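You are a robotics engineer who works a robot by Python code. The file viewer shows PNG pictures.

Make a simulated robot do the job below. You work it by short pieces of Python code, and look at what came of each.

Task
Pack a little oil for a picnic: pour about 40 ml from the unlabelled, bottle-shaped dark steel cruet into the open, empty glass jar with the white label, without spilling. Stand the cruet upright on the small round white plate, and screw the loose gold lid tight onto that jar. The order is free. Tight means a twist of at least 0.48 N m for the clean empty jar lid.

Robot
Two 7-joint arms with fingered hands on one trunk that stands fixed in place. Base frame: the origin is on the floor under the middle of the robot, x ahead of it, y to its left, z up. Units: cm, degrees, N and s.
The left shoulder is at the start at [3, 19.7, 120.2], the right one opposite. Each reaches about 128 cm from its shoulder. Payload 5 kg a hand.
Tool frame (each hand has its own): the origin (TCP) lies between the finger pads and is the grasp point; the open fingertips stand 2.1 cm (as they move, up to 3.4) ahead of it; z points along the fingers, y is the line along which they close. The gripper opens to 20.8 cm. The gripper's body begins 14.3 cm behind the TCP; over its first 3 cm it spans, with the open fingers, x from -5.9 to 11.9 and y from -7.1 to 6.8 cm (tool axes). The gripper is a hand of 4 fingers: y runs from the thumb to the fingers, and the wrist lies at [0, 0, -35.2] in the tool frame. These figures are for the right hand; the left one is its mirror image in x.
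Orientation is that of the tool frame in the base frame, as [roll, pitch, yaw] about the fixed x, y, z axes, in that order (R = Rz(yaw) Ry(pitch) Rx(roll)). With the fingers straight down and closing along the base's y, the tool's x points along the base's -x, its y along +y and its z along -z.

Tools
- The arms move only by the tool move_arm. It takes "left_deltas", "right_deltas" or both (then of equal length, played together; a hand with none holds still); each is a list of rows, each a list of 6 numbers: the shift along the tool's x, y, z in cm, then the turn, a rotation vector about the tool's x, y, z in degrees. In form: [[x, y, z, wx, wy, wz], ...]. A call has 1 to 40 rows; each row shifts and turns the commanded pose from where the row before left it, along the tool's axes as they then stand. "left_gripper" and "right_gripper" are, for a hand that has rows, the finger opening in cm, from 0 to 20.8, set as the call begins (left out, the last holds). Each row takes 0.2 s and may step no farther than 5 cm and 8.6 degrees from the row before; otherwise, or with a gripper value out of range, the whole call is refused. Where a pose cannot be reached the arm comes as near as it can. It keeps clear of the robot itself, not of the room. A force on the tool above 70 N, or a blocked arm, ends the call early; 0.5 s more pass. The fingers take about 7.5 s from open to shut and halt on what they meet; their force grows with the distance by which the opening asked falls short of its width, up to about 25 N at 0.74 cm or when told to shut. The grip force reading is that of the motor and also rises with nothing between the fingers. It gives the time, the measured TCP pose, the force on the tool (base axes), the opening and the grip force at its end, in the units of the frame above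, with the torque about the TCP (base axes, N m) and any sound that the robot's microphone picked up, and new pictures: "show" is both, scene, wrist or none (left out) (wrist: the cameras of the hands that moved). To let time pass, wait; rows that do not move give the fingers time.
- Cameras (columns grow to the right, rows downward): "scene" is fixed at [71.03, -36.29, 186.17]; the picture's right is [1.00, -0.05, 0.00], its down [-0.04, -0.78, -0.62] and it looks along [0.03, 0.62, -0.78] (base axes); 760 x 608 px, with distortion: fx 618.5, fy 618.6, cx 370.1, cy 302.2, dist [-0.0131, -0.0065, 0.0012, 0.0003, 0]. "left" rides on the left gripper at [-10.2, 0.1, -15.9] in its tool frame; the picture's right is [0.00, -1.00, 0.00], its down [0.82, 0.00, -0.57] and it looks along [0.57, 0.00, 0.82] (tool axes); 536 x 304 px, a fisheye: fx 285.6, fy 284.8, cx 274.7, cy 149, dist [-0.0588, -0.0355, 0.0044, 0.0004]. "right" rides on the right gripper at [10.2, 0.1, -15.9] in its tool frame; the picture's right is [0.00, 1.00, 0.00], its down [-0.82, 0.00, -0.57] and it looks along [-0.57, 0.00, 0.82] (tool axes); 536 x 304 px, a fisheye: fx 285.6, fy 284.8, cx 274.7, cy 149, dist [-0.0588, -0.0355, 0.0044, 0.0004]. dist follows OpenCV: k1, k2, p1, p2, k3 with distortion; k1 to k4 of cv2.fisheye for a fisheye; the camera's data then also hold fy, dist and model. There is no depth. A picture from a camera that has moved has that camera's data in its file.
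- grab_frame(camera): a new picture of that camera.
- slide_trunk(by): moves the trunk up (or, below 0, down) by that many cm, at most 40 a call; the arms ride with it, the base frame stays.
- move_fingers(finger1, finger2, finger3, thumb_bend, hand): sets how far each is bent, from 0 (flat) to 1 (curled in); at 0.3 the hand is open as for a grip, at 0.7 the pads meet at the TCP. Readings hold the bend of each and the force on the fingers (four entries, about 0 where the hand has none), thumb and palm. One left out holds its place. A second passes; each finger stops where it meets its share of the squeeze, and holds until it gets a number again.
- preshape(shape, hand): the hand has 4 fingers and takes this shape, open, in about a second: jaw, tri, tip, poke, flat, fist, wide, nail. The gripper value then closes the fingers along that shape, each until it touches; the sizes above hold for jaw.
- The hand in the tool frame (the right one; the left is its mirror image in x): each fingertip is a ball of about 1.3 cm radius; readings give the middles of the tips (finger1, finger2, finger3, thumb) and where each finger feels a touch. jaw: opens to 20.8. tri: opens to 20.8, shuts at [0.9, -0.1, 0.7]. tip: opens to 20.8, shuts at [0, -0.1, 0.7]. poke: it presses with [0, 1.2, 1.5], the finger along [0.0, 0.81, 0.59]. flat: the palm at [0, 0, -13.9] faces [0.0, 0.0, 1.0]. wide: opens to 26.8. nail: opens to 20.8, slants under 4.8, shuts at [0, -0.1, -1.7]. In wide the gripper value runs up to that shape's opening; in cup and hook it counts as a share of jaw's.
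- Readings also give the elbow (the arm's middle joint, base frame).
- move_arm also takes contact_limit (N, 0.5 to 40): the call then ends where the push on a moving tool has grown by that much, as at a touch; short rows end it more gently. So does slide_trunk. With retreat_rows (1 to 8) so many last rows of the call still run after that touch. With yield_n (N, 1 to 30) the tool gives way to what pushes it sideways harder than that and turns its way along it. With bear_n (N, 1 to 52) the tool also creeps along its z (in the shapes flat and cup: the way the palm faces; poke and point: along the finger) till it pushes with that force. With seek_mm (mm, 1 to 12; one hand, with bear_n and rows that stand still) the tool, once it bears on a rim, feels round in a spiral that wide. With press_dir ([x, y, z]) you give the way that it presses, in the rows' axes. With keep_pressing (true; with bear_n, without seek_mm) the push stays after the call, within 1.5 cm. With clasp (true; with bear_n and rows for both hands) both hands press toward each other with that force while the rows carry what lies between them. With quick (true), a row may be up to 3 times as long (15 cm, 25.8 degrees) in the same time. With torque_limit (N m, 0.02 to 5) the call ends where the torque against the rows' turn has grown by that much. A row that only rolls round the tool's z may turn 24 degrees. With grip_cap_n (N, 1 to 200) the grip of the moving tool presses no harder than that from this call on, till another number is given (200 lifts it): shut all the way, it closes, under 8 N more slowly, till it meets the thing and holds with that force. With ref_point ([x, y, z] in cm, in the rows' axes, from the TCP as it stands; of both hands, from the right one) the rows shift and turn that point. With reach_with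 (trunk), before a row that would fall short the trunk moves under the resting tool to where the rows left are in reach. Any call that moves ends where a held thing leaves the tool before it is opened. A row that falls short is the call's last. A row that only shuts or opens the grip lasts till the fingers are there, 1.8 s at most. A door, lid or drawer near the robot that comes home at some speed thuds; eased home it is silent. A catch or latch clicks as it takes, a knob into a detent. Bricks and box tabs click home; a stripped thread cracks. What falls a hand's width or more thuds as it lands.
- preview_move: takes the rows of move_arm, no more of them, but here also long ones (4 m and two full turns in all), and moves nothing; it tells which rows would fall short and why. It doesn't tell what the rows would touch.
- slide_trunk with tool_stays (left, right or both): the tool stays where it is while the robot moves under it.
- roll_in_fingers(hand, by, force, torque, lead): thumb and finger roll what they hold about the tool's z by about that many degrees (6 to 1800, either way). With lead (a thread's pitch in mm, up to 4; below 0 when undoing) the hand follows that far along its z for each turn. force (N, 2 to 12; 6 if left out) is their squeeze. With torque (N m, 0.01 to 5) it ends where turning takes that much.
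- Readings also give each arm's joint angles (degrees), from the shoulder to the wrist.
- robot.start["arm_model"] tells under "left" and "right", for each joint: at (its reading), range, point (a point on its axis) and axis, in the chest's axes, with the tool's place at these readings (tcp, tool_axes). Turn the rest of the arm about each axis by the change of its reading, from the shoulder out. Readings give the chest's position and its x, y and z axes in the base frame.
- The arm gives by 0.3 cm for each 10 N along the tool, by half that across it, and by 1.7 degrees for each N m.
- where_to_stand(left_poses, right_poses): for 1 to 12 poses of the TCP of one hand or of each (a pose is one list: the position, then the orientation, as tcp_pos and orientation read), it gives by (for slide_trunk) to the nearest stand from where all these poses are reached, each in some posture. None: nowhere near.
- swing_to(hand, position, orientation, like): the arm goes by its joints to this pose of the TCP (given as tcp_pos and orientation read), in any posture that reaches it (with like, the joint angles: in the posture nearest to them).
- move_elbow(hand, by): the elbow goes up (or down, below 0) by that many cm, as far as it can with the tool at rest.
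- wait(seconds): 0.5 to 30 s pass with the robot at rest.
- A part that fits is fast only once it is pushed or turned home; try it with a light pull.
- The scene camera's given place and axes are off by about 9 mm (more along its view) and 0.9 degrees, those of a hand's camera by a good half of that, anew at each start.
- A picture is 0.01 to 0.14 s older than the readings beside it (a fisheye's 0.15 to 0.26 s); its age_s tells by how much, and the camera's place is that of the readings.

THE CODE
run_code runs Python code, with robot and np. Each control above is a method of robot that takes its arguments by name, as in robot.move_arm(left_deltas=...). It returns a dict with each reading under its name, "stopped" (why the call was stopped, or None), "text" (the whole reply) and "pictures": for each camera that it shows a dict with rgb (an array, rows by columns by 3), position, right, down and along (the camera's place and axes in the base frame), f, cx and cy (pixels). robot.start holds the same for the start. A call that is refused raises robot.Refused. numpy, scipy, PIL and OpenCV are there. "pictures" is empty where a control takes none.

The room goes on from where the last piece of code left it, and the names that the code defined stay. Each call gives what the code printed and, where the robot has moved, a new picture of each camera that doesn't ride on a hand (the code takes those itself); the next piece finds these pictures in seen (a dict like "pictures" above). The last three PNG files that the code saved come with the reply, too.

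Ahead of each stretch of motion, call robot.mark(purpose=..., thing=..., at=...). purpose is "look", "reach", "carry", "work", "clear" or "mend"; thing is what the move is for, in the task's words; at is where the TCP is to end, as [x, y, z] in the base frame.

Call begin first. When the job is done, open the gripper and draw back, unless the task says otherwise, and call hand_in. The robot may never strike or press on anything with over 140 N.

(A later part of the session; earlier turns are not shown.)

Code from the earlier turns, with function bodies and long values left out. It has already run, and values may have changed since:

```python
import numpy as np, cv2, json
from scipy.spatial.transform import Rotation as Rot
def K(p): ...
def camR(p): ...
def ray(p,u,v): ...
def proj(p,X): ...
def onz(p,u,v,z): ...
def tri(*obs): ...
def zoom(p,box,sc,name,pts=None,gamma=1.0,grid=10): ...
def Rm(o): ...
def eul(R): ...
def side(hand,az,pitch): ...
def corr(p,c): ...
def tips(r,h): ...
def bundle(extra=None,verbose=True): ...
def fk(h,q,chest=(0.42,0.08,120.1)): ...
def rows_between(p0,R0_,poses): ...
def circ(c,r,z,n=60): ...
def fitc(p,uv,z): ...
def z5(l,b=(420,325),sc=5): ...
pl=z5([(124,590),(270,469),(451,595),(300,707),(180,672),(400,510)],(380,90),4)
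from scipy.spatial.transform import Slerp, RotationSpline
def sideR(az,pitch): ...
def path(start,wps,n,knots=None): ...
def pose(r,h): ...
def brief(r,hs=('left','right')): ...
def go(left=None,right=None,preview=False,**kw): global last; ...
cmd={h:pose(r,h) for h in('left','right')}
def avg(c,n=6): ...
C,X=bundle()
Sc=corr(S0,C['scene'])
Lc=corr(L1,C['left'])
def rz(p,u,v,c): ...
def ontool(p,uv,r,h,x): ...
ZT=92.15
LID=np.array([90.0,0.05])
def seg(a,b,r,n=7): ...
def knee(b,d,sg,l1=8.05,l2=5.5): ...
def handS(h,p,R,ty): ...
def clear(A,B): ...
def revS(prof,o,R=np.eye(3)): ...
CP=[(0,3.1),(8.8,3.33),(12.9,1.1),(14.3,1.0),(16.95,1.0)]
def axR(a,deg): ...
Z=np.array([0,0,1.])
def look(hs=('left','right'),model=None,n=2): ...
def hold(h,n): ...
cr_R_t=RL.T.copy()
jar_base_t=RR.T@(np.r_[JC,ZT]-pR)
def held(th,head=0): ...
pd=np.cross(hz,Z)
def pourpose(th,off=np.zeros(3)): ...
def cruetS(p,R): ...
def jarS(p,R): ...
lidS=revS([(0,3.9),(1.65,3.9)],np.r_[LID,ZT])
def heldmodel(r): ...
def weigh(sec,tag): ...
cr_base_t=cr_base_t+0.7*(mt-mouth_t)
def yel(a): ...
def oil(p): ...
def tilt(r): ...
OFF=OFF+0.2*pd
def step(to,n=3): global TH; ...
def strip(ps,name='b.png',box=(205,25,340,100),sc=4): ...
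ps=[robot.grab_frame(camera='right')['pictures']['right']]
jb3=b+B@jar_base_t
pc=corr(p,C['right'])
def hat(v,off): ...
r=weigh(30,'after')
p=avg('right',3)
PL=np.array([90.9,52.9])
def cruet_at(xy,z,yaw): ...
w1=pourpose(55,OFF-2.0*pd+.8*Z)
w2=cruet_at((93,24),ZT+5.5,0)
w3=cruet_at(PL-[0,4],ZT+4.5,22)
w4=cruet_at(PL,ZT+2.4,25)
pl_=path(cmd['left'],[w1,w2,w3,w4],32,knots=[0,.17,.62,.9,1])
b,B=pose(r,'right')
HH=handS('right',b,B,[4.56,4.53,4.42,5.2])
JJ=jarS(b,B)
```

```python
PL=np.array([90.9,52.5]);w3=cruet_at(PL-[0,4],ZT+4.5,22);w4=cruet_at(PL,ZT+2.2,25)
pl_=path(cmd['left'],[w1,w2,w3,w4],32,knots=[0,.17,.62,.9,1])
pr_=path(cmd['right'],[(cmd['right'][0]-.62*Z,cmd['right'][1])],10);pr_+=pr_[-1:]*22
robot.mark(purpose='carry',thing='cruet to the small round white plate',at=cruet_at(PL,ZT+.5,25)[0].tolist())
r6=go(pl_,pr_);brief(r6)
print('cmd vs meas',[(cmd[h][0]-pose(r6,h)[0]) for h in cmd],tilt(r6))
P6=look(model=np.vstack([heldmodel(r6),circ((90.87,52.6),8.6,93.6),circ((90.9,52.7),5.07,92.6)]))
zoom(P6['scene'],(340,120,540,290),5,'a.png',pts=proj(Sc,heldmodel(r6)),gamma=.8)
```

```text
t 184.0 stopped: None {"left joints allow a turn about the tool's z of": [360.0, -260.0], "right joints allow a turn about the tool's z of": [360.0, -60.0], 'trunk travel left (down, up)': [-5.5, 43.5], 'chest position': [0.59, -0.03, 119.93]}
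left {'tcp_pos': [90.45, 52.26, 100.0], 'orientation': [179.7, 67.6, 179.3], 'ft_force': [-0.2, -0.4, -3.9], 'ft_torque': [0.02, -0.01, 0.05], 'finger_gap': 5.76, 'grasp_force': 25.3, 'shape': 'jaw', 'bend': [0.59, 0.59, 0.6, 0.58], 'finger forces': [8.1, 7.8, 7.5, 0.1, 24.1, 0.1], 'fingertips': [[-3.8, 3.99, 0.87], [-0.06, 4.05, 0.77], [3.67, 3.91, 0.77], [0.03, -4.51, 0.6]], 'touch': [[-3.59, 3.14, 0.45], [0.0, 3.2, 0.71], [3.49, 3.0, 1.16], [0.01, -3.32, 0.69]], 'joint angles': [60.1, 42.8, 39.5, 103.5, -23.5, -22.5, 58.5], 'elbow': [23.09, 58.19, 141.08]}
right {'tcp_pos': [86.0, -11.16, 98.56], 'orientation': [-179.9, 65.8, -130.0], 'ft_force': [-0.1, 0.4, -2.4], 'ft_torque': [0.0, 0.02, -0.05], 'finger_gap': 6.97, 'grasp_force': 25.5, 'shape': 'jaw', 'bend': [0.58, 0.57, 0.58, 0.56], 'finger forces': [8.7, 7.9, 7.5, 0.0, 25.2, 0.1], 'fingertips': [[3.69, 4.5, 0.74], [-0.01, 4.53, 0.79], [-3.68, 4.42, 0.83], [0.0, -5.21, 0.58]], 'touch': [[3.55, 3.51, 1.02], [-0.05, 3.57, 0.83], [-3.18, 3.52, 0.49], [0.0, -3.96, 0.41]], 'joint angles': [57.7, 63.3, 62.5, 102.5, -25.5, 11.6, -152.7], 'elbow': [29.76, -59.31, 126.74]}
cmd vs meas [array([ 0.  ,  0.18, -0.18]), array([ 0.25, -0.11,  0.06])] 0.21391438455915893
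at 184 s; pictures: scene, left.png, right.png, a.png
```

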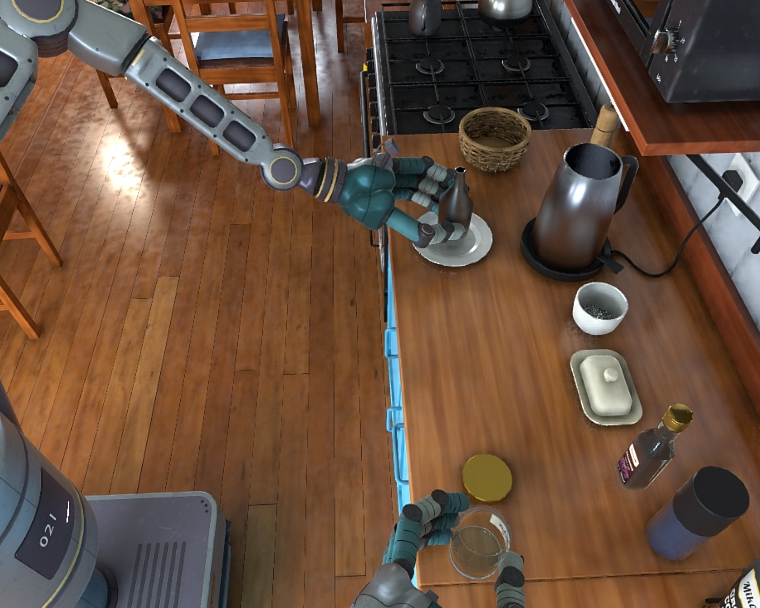

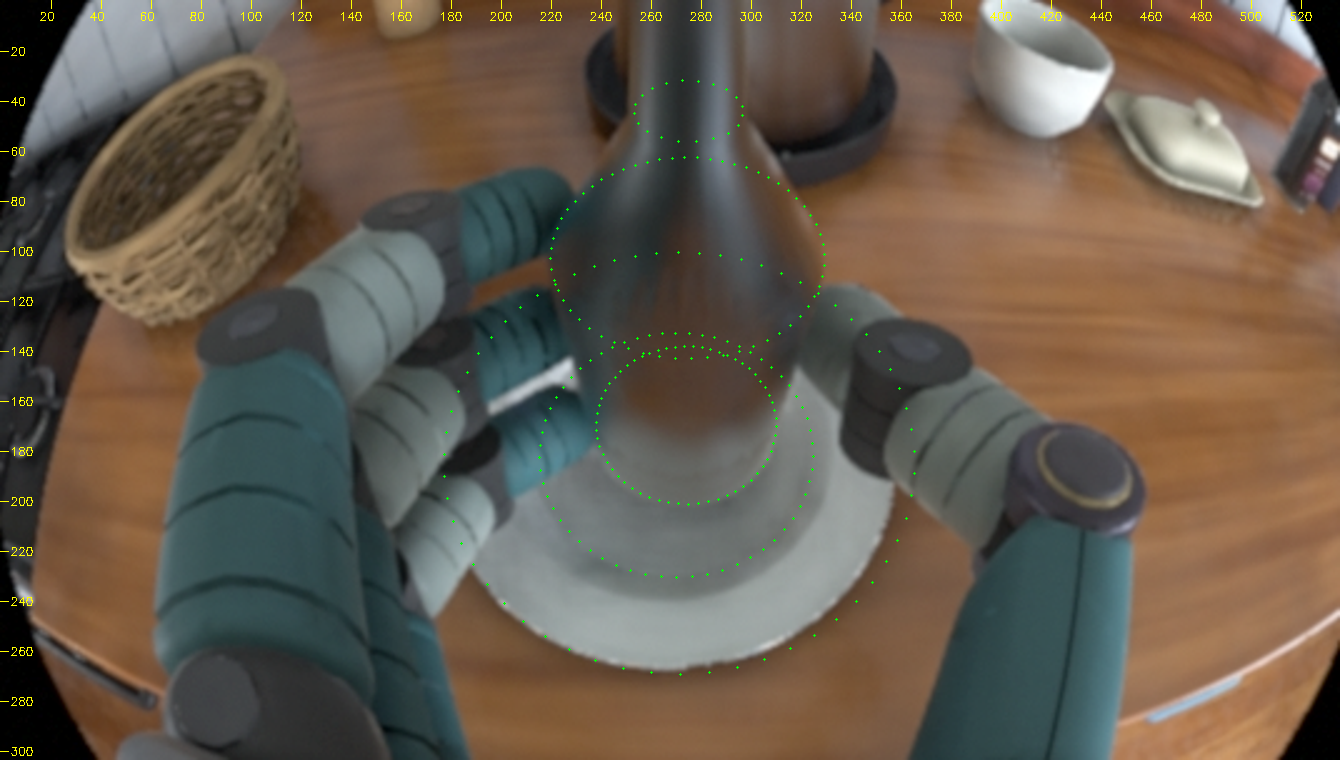

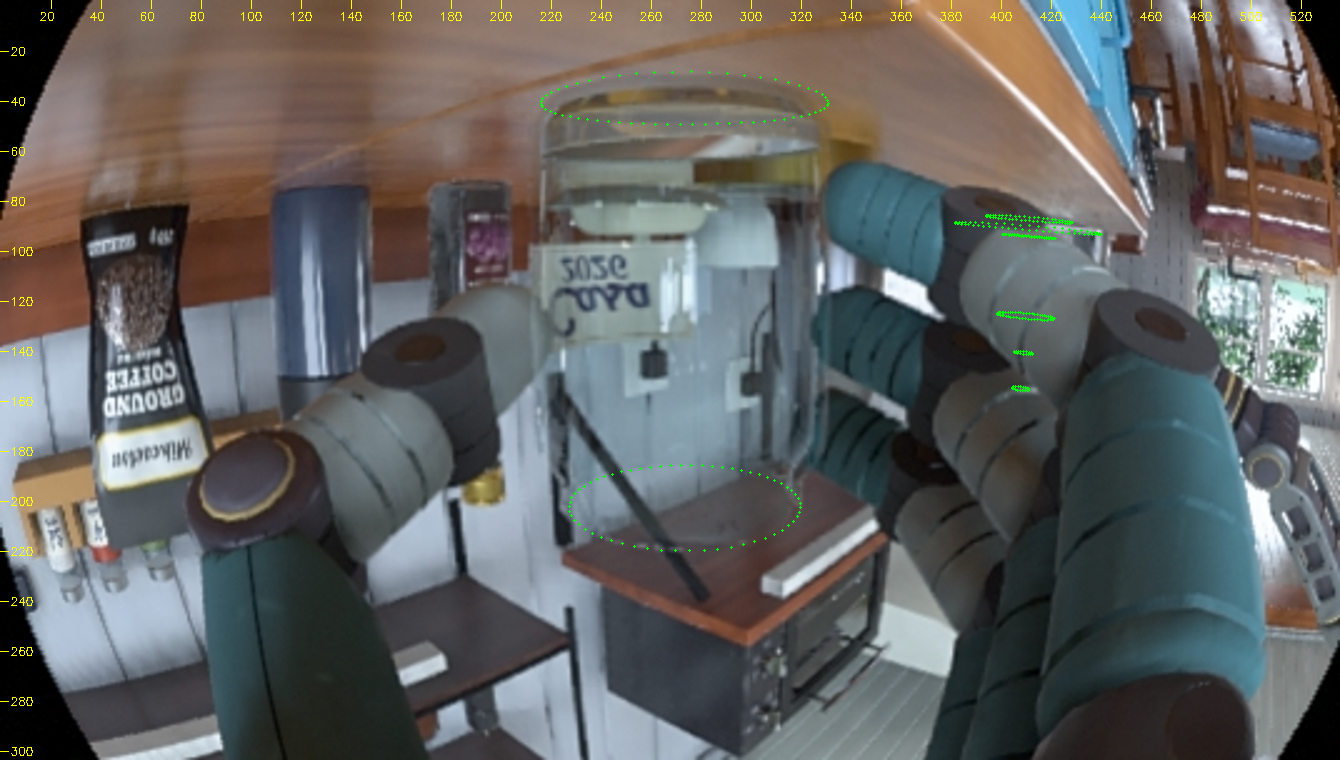

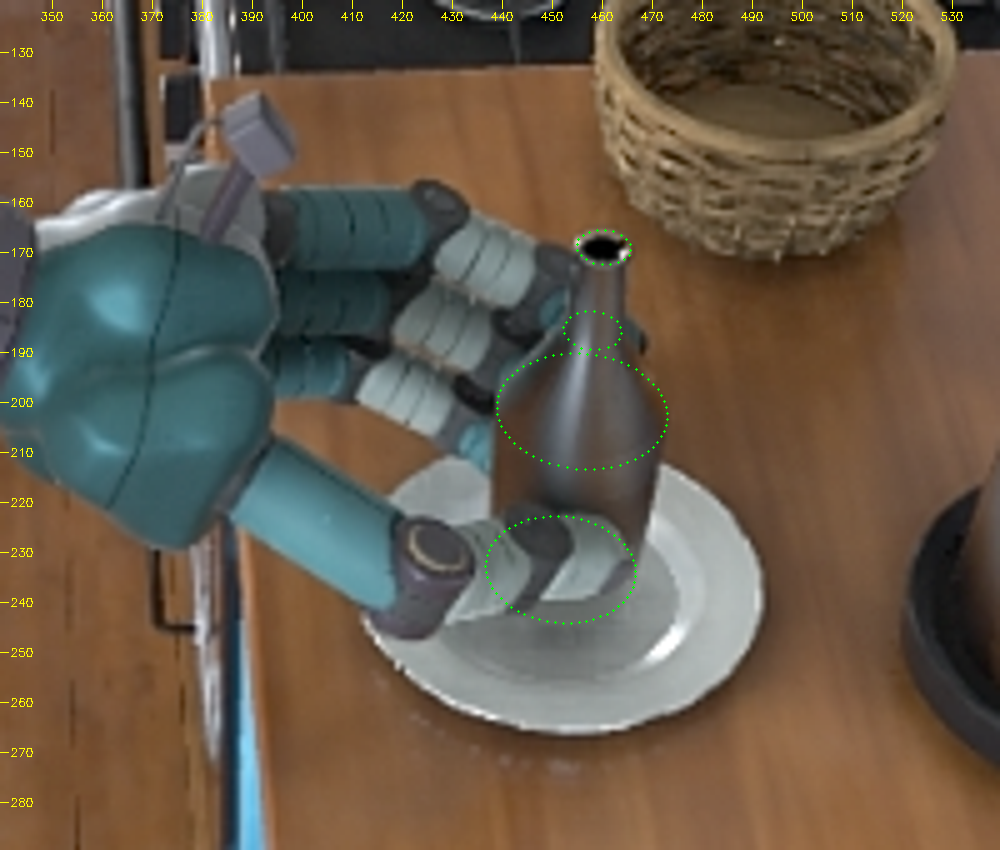

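```python
q,Q=cmd['left']
dz=np.cumsum([.4,.4,.35,.25,.15]+[.1]*12)
r7=go([(q+[0.05,min(.5,z*.4),-z],Q) for z in dz],contact_limit=3);brief(r7,('left',))
r7=weigh(1,'onplate');a,A=pose(r7,'left');print(a+A@cr_base_t,tilt(r7));brief(r7,('left',))
```

```text
t 187.0 stopped: stopped in row 13 (left hand): the force on the tool changed by as much as was asked; the commanded pose now lies on the row's line, as far along as the tool got {"left joints allow a turn about the tool's z of": [360.0, -260.0], 'trunk travel left (down, up)': [-5.4, 43.6], 'chest position': [0.59, -0.02, 119.89], 'stopped in row 13 (left hand)': "the force on the tool changed by as much as was asked; the commanded pose now lies on the row's line, as far along as the tool got"}
left {'tcp_pos': [90.48, 52.67, 98.18], 'orientation': [179.6, 67.6, 179.3], 'ft_force': [0.0, -0.5, -2.8], 'ft_torque': [0.01, 0.08, 0.04], 'finger_gap': 5.76, 'grasp_force': 24.9, 'shape': 'jaw', 'bend': [0.59, 0.59, 0.6, 0.58], 'finger forces': [8.1, 7.8, 7.2, 0.0, 24.2, 0.0], 'fingertips': [[-3.8, 3.99, 0.87], [-0.06, 4.05, 0.77], [3.67, 3.91, 0.77], [0.03, -4.51, 0.6]], 'touch': [[-3.59, 3.09, 0.47], [-0.06, 3.05, 0.69], [3.51, 2.99, 1.21], [-0.08, -3.34, 0.79]], 'joint angles': [59.9, 44.5, 38.4, 102.7, -25.5, -23.4, 59.4], 'elbow': [23.62, 58.6, 139.24]}
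('onplate', 1, [0.14, -0.24, -2.19], [0.26, 0.1, -2.58])
[90.8  52.91 92.69] 0.21391438456256648
t 188.0 stopped: None {'trunk travel left (down, up)': [-5.4, 43.6], 'chest position': [0.59, -0.01, 119.89]}
left {'tcp_pos': [90.37, 52.84, 98.16], 'orientation': [179.7, 67.6, 179.4], 'ft_force': [0.3, -0.9, -2.8], 'mean force': [0.14, -0.24, -2.19], 'ft_torque': [0.01, 0.0, -0.02], 'finger_gap': 5.76, 'grasp_force': 24.8, 'shape': 'jaw', 'bend': [0.59, 0.59, 0.6, 0.58], 'finger forces': [8.2, 7.8, 7.3, 0.0, 24.2, 0.0], 'fingertips': [[-3.8, 3.99, 0.87], [-0.06, 4.05, 0.77], [3.67, 3.91, 0.77], [0.03, -4.51, 0.6]], 'touch': [[-3.56, 3.08, 0.49], [-0.03, 3.1, 0.68], [3.56, 3.02, 1.25], [-0.15, -3.17, 0.75]], 'joint angles': [60.0, 44.5, 38.4, 102.7, -25.6, -23.3, 59.5], 'elbow': [23.55, 58.41, 139.64]}
at 188 s; pictures: scene
```

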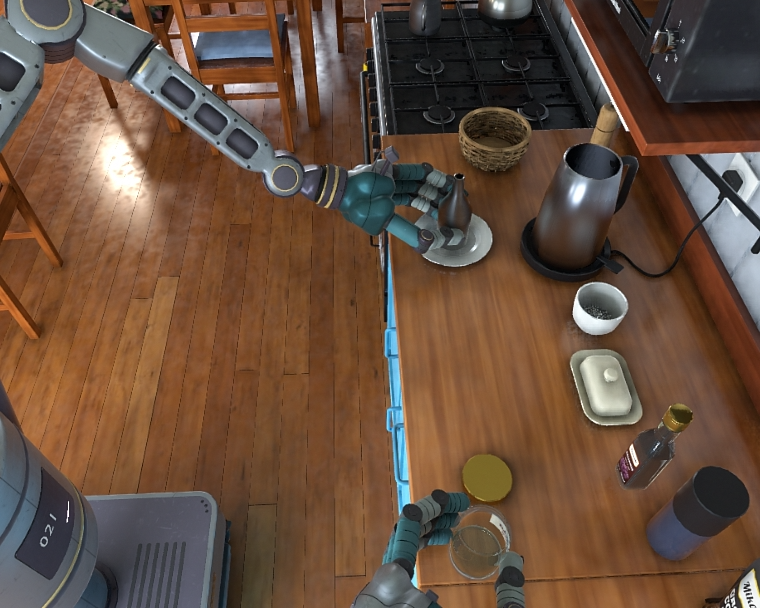

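```python
q,Q=cmd['left']
robot.mark(purpose='clear',thing='cruet on the plate',at=(q-10*Q[:,2]).tolist())
r8=go([(q-.04*Z,Q)]*7,[(cmd['right'][0]-.14*Z,cmd['right'][1])]*7,left_gripper=9.8);brief(r8)
def down(yaz): return axR(Z,yaz-90)@Rm([180,0,180])
RL_=down(145);TLid=np.r_[LID,94.3]
q,Q=cmd['left']
mid=Slerp([0,1],Rot.from_matrix([Q,RL_]))([.12,.85]).as_matrix()
pl_=path(cmd['left'],[(q-9*Q[:,2],Q),(np.array([78.5,47,105]),mid[0]),(np.array([87,7,105]),mid[1]),(TLid+5*Z,RL_)],36,knots=[0,.15,.28,.82,1])
CS=revS(CP,np.array([90.8,52.9,92.7]));b,B=pose(r8,'right');HH=handS('right',b,B,[4.56,4.53,4.42,5.2]);JJ=jarS(b,B)
for a,A in pl_[1::2]+[(TLid,RL_)]:
    LL=handS('left',a,A,[6.5,6.5,6.5,6.8])
    print(a,'cruet',round(clear(LL,CS),1),'hand',round(clear(LL,HH),1),'jar',round(clear(LL,JJ),1),'lid',round(clear(LL,lidS),1),'table',round((LL[:,2]-LL[:,3]).min()-ZT,1),'wrist',a-35.2*A[:,2])
go(pl_+[(TLid,RL_)],preview=True)
P8=look(('left',))
```

```text
t 189.5 stopped: None {"left joints allow a turn about the tool's z of": [360.0, -260.0], "right joints allow a turn about the tool's z of": [360.0, -50.0], 'trunk travel left (down, up)': [-5.4, 43.6], 'chest position': [0.55, -0.02, 119.89]}
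left {'tcp_pos': [90.43, 52.84, 98.01], 'orientation': [179.6, 67.7, 179.3], 'ft_force': [0.4, 0.7, 0.2], 'mean force': [-0.19, -0.09, 0.13], 'ft_torque': [0.02, -0.01, 0.0], 'finger_gap': 9.69, 'grasp_force': 0.0, 'shape': 'jaw', 'bend': [0.51, 0.51, 0.51, 0.51], 'finger forces': [0.1, 0.0, 0.1, 0.0, 0.0, 0.1], 'fingertips': [[-3.7, 6.14, 0.8], [0.02, 6.09, 0.94], [3.71, 6.09, 0.83], [0.0, -6.41, 0.54]], 'joint angles': [59.9, 44.6, 38.4, 102.6, -25.6, -23.3, 59.4], 'elbow': [23.39, 58.76, 139.68]}
right {'tcp_pos': [86.03, -11.17, 98.51], 'orientation': [180.0, 65.8, -130.1], 'ft_force': [0.4, 0.2, 1.2], 'mean force': [0.77, 0.35, 0.64], 'ft_torque': [0.04, 0.05, -0.01], 'finger_gap': 6.97, 'grasp_force': 24.9, 'shape': 'jaw', 'bend': [0.58, 0.57, 0.58, 0.56], 'finger forces': [8.8, 7.8, 8.0, 0.1, 25.8, 0.0], 'fingertips': [[3.69, 4.5, 0.74], [-0.01, 4.53, 0.79], [-3.68, 4.42, 0.83], [0.0, -5.21, 0.58]], 'touch': [[3.59, 3.41, 0.97], [0.01, 3.61, 0.85], [-3.19, 3.5, 0.47], [-0.06, -4.03, 0.45]], 'joint angles': [57.6, 63.3, 62.5, 102.4, -25.5, 11.6, -152.6], 'elbow': [29.59, -59.41, 126.72]}
[89.07 52.68 98.58] cruet 1.7 hand 47.2 jar 49.2 lid 39.4 table 1.4 wrist [ 56.53  52.84 111.99]
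[86.96 52.7  99.3 ] cruet 2.0 hand 47.4 jar 49.4 lid 40.0 table 2.1 wrist [ 54.42  52.85 112.71]
[ 84.5   52.71 100.3 ] cruet 3.3 hand 47.7 jar 49.8 lid 40.9 table 3.1 wrist [ 51.96  52.86 113.72]
[ 82.15  52.71 101.57] cruet 5.2 hand 48.1 jar 50.3 lid 41.7 table 4.4 wrist [ 49.61  52.86 114.99]
[ 79.86  50.92 103.55] cruet 6.9 hand 46.7 jar 49.0 lid 40.8 table 6.2 wrist [ 48.22  49.99 118.93]
[ 78.5   47.12 105.  ] cruet 7.8 hand 43.3 jar 45.7 lid 37.9 table 7.5 wrist [ 48.03  45.14 122.51]
[ 78.76  42.81 105.  ] cruet 7.9 hand 38.9 jar 41.3 lid 33.9 table 7.5 wrist [ 50.49  39.47 125.71]
[ 79.53  37.29 105.  ] cruet 9.6 hand 33.4 jar 35.8 lid 28.8 table 7.5 wrist [ 54.04  32.92 128.88]
[ 80.72  31.01 105.  ] cruet 13.3 hand 27.5 jar 29.6 lid 23.2 table 7.6 wrist [ 58.48  26.01 131.82]
[ 82.17  24.48 105.  ] cruet 18.4 hand 21.7 jar 23.5 lid 17.7 table 7.9 wrist [ 63.52  19.33 134.4 ]
[ 83.72  18.27 105.  ] cruet 23.8 hand 16.8 jar 18.2 lid 13.2 table 8.3 wrist [ 68.83  13.41 136.52]
[ 85.2   12.86 105.  ] cruet 28.8 hand 12.9 jar 13.9 lid 10.6 table 8.8 wrist [ 74.08   8.7  138.14]
[ 86.47   8.62 105.  ] cruet 32.8 hand 10.4 jar 10.8 lid 9.7 table 9.4 wrist [ 78.94   5.46 139.24]
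[ 87.49   5.61 104.75] cruet 35.6 hand 9.1 jar 8.8 lid 9.3 table 9.6 wrist [ 82.6    3.4  139.54]
[ 88.37   3.39 103.31] cruet 37.6 hand 8.4 jar 7.2 lid 7.7 table 8.4 wrist [ 85.22   1.89 138.33]
[ 89.1    1.77 101.56] cruet 39.0 hand 7.1 jar 6.4 lid 5.9 table 6.9 wrist [ 87.38   0.92 136.7 ]
[ 89.65   0.68 100.15] cruet 40.0 hand 6.0 jar 6.2 lid 4.7 table 5.7 wrist [ 89.     0.35 135.34]
[90.    0.05 99.3 ] cruet 40.5 hand 5.5 jar 6.1 lid 4.1 table 5.0 wrist [ 90.     0.05 134.5 ]
[90.    0.05 94.3 ] cruet 40.2 hand 5.9 jar 5.8 lid 1.3 table 0.0 wrist [ 90.     0.05 129.5 ]
left_deltas max step 5.0 4.4
every row is in reach
left fingertips at the last pose, as now bent (base frame): [[87.2, 6.7, 93.3], [85.1, 3.7, 93.2], [83.0, 0.6, 93.3], [95.3, -3.5, 93.6]]
at 190 s; pictures: scene, left.png
```

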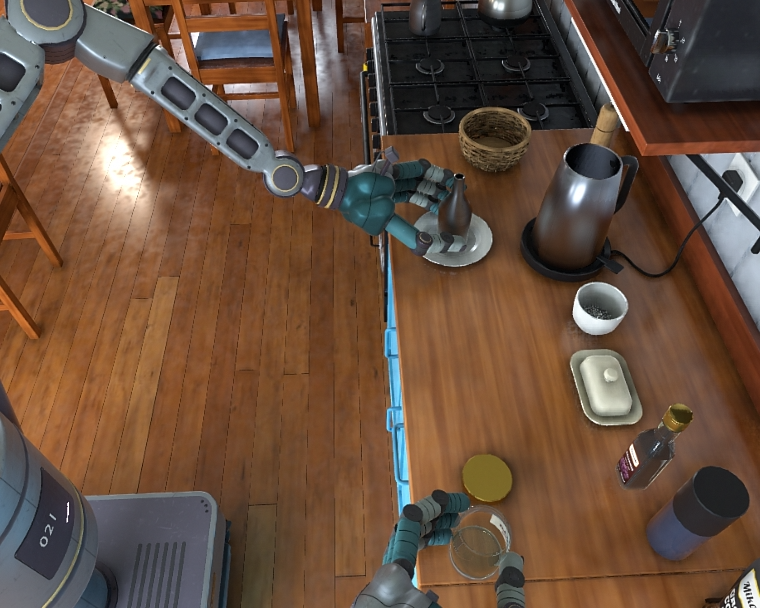

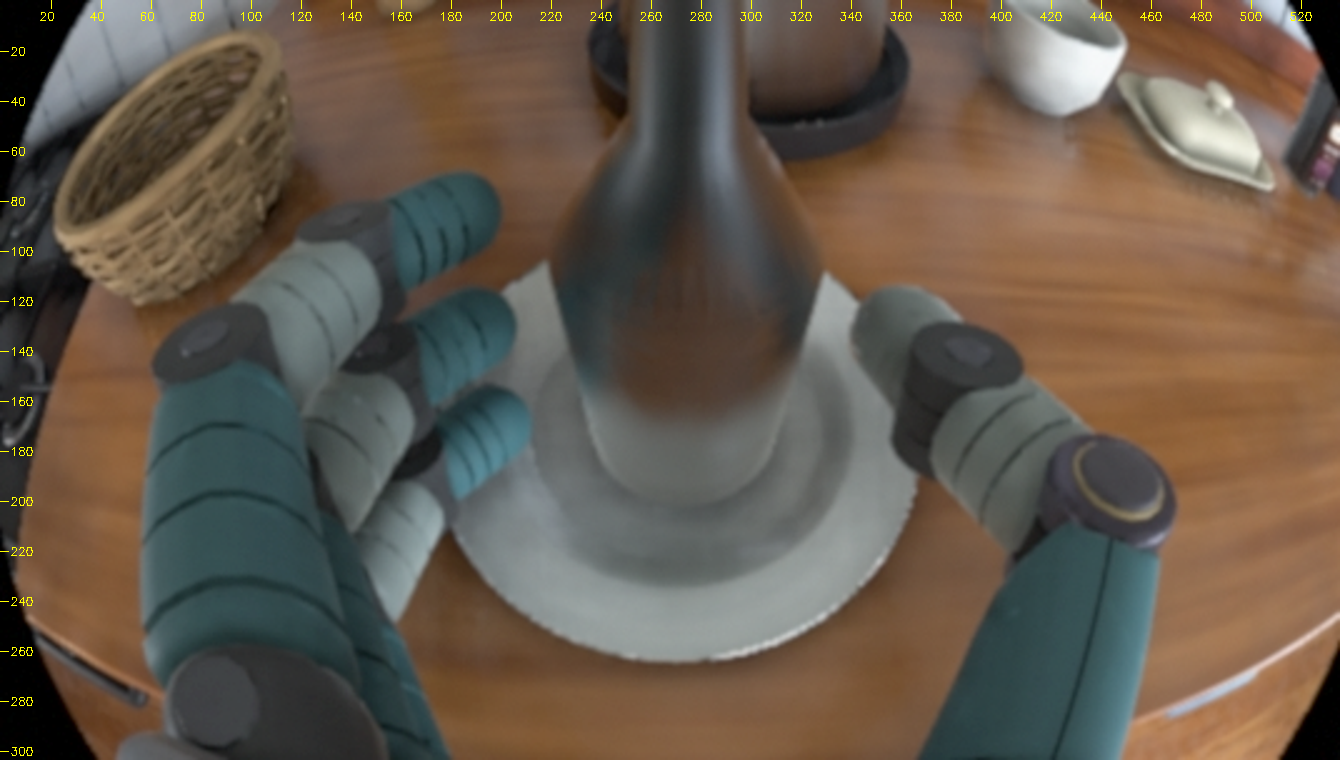

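```python
r9=go(path(cmd['left'],[(q-9*Q[:,2],Q)],5),left_gripper=10.6)
robot.mark(purpose='reach',thing='loose gold lid',at=TLid.tolist())
pl_=path(cmd['left'],[(np.array([79,46.5,104.5]),mid[0]),(np.array([87,7,104]),mid[1]),(TLid+3.5*Z,RL_)],24,knots=[0,.15,.8,1])
r9=go(pl_,hold('right',24));brief(r9)
print('cmd vs meas',[(cmd[h][0]-pose(r9,h)[0]) for h in cmd])
P9=look(model=np.vstack([circ(LID,3.9,93.8),circ(LID,3.9,ZT)]))
```

```text
t 197.2 stopped: None {"left joints allow a turn about the tool's z of": [170.0, -190.0], "right joints allow a turn about the tool's z of": [360.0, -50.0], 'trunk travel left (down, up)': [-5.4, 43.6], 'chest position': [0.57, -0.14, 119.88]}
left {'tcp_pos': [90.06, 0.22, 97.54], 'orientation': [-179.6, 0.5, -125.1], 'ft_force': [0.4, 0.1, -0.1], 'ft_torque': [0.05, 0.01, -0.05], 'finger_gap': 10.54, 'grasp_force': 0.0, 'shape': 'jaw', 'bend': [0.5, 0.5, 0.5, 0.5], 'finger forces': [0.0, 0.0, 0.0, 0.0, 0.0, 0.0], 'fingertips': [[-3.69, 6.52, 0.76], [0.0, 6.56, 0.91], [3.74, 6.64, 0.78], [0.0, -6.76, 0.62]], 'joint angles': [-4.9, 69.4, 31.0, 40.5, 131.5, -83.8, -6.7], 'elbow': [48.95, 18.45, 134.81]}
right {'tcp_pos': [86.16, -11.54, 98.49], 'orientation': [179.9, 65.8, -130.2], 'ft_force': [0.7, -0.2, 2.0], 'ft_torque': [-0.03, 0.09, -0.03], 'finger_gap': 6.97, 'grasp_force': 24.8, 'shape': 'jaw', 'bend': [0.58, 0.57, 0.58, 0.56], 'finger forces': [9.0, 7.8, 8.2, 0.0, 25.8, 0.1], 'fingertips': [[3.69, 4.5, 0.74], [-0.01, 4.53, 0.79], [-3.68, 4.42, 0.83], [0.0, -5.21, 0.58]], 'touch': [[3.59, 3.5, 0.95], [-0.02, 3.63, 0.76], [-3.2, 3.5, 0.56], [-0.02, -4.02, 0.4]], 'joint angles': [57.6, 63.1, 62.5, 102.6, -25.5, 11.5, -152.5], 'elbow': [29.67, -59.38, 126.72]}
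cmd vs meas [array([-0.06, -0.17,  0.26]), array([ 0.09,  0.27, -0.01])]
at 197 s; pictures: scene, left.png, right.png
```

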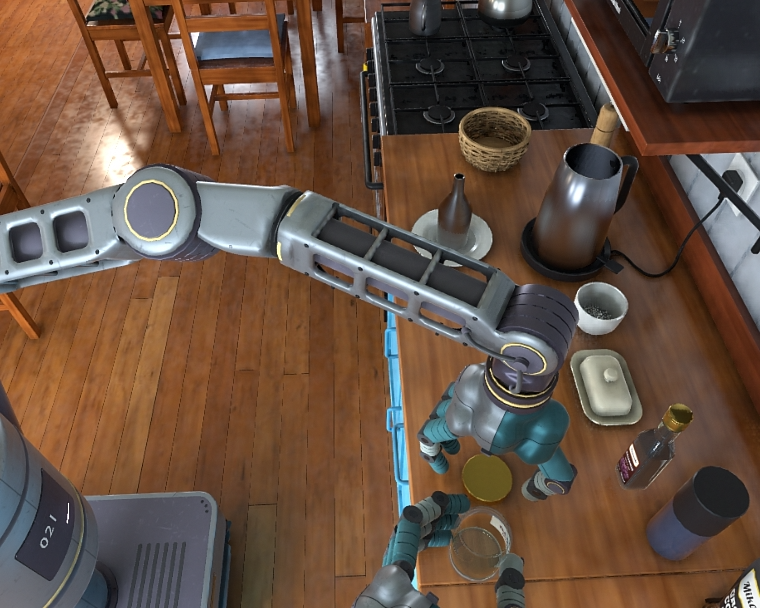

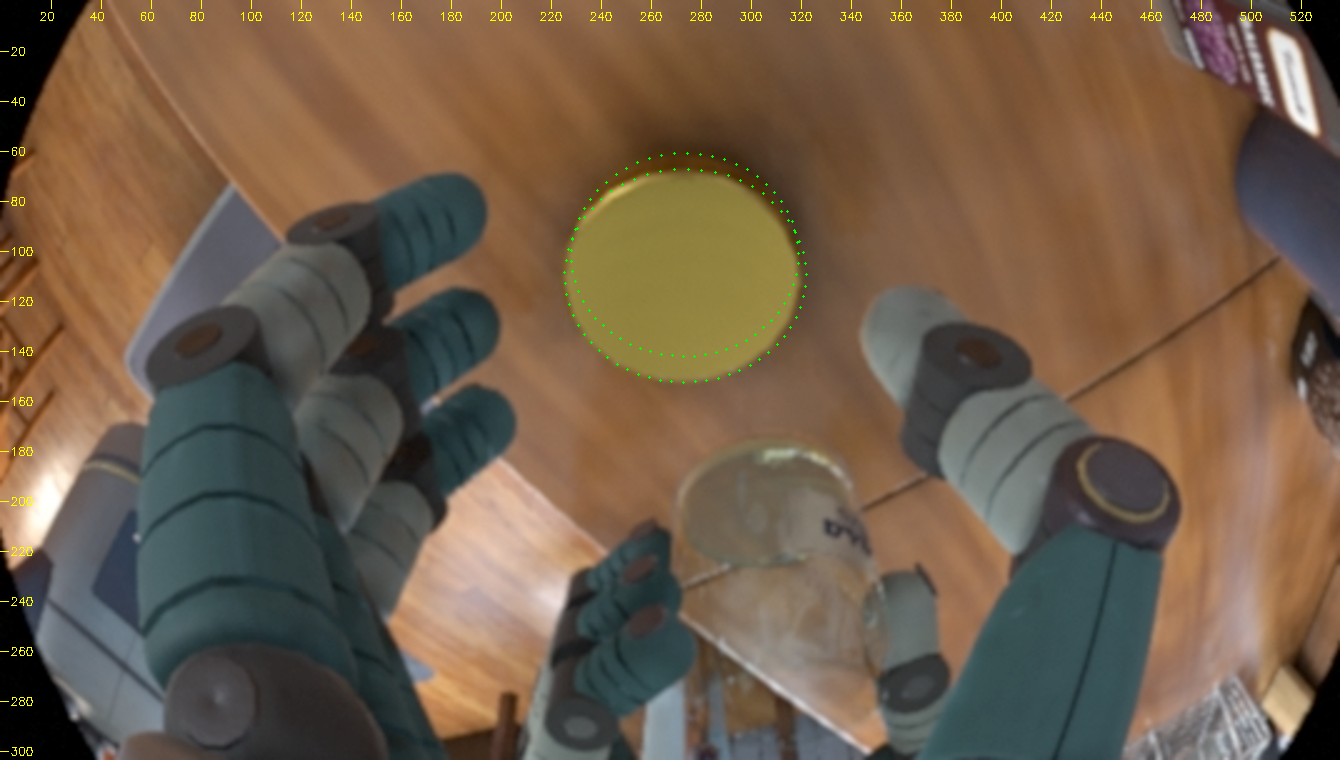

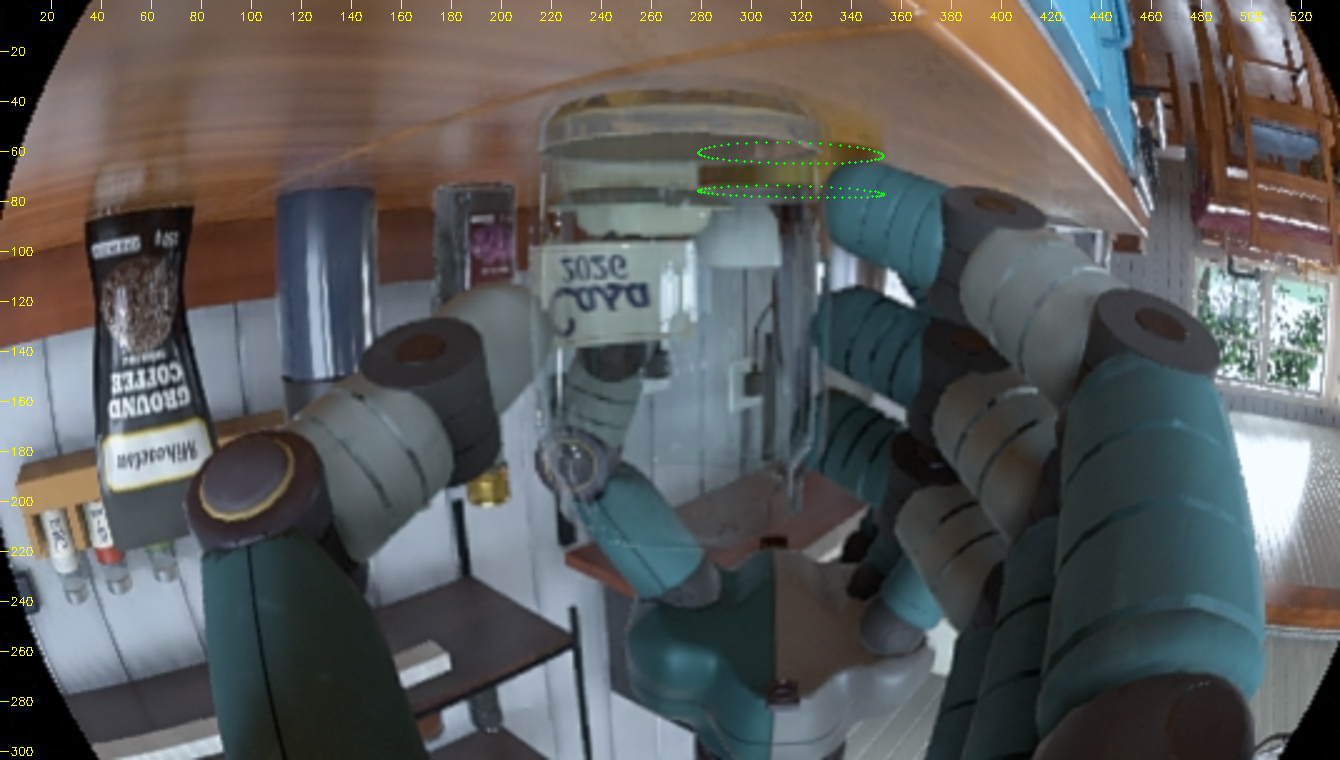

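```python
def aim(h,r,p,R):
    a,A=pose(r,h);return cmd[h][0]+(np.array(p)-a),R@A.T@cmd[h][1]
tg=aim('left',r9,np.r_[LID+[0,.05],94.35],RL_)
r10=go(path(cmd['left'],[tg],8),contact_limit=4);brief(r10,('left',))
print(tips(r10,'left'))
P10=look(model=np.vstack([circ(LID,3.9,93.8),circ(LID,3.9,ZT)]))
```

```text
t 199.3 stopped: None {"left joints allow a turn about the tool's z of": [170.0, -180.0], 'trunk travel left (down, up)': [-5.4, 43.6], 'chest position': [0.57, -0.14, 119.88]}
left {'tcp_pos': [90.01, -0.0, 94.29], 'orientation': [179.9, -0.2, -124.7], 'ft_force': [-0.3, -0.7, 0.6], 'ft_torque': [0.02, -0.03, 0.01], 'finger_gap': 10.54, 'grasp_force': 0.1, 'shape': 'jaw', 'bend': [0.5, 0.5, 0.5, 0.5], 'finger forces': [0.0, 0.0, 0.0, 0.0, 0.0, 0.1], 'fingertips': [[-3.69, 6.52, 0.76], [0.0, 6.56, 0.91], [3.74, 6.64, 0.78], [0.0, -6.76, 0.62]], 'joint angles': [-4.1, 71.2, 31.0, 40.9, 131.3, -82.2, -6.0], 'elbow': [49.27, 18.53, 133.22]}
[[86.75  6.74 93.53]
 [84.61  3.73 93.39]
 [82.42  0.7  93.53]
 [95.57 -3.85 93.66]]
at 199 s; pictures: scene, left.png, right.png
```

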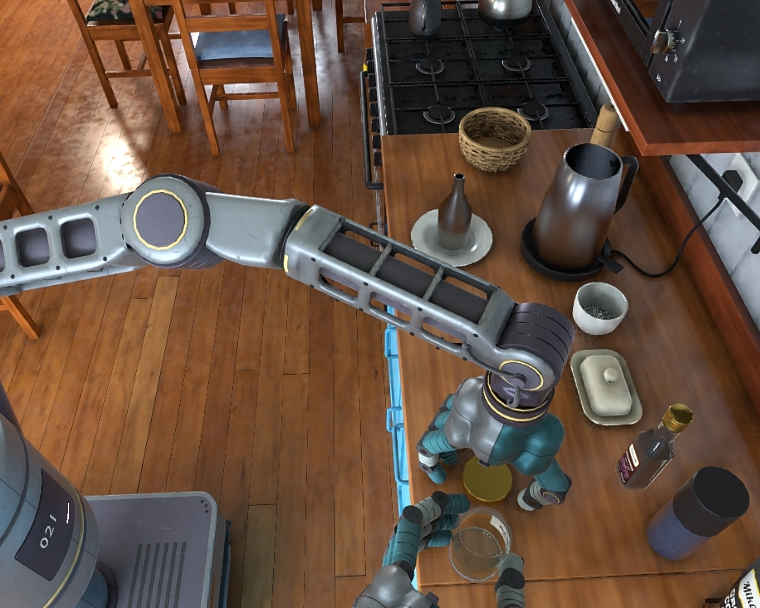

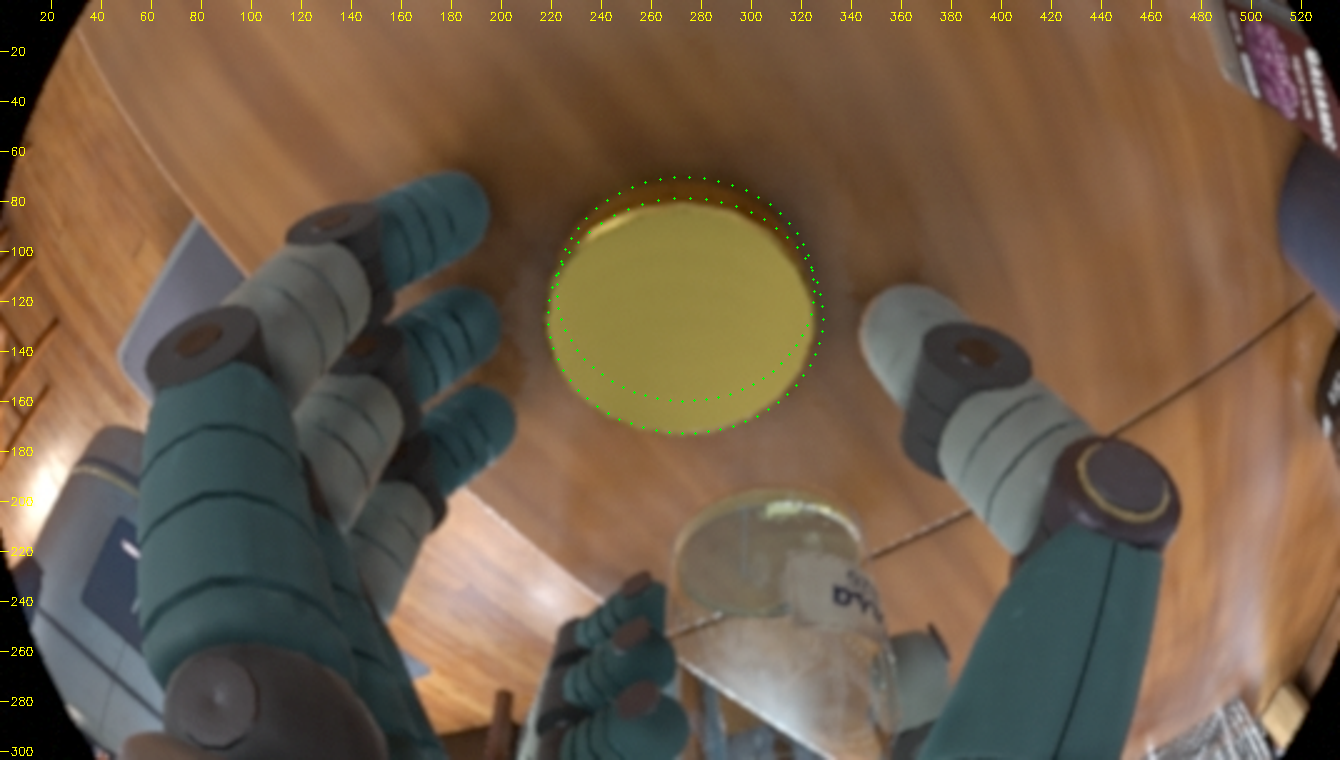

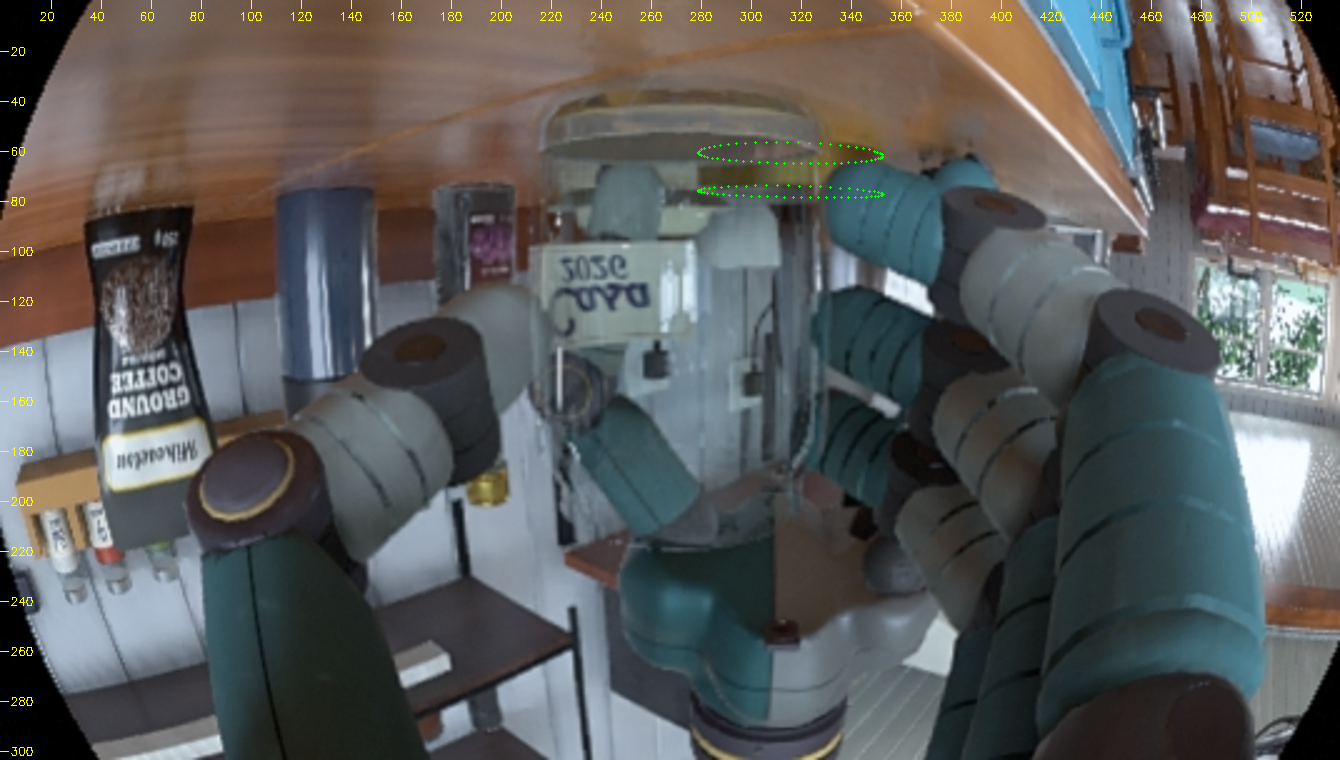

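```python
q,Q=cmd['left']
r11=go([(q-.13*Z,Q)]*9,left_gripper=0);brief(r11,('left',))
print(tips(r11,'left'))
P11=look(model=np.vstack([circ(LID,3.9,93.8),circ(LID,3.9,ZT)]))
```

```text
t 201.5 stopped: None {"left joints allow a turn about the tool's z of": [170.0, -180.0], 'trunk travel left (down, up)': [-5.4, 43.6], 'chest position': [0.56, -0.15, 119.88]}
left {'tcp_pos': [90.01, 0.03, 94.27], 'orientation': [179.8, -0.2, -124.7], 'ft_force': [0.6, 0.0, 1.7], 'mean force': [-0.11, 0.22, 1.47], 'ft_torque': [0.03, 0.02, -0.03], 'finger_gap': 6.56, 'grasp_force': 0.1, 'shape': 'jaw', 'bend': [0.61, 0.55, 0.6, 0.56], 'finger forces': [0.1, 2.7, 0.1, 0.0, 1.5, 0.0], 'fingertips': [[-3.73, 3.7, 0.78], [0.05, 5.22, 0.95], [3.67, 3.88, 0.86], [0.07, -5.19, 0.57]], 'touch': [None, [-0.27, 4.7, 1.85], None, [-0.09, -4.38, 1.03]], 'joint angles': [-4.2, 71.3, 31.0, 40.6, 131.2, -82.4, -6.1], 'elbow': [49.27, 18.53, 133.22]}
[[89.09  5.2  93.49]
 [85.69  2.96 93.34]
 [84.73 -0.78 93.44]
 [94.23 -2.98 93.68]]
at 201 s; pictures: scene, left.png, right.png
```

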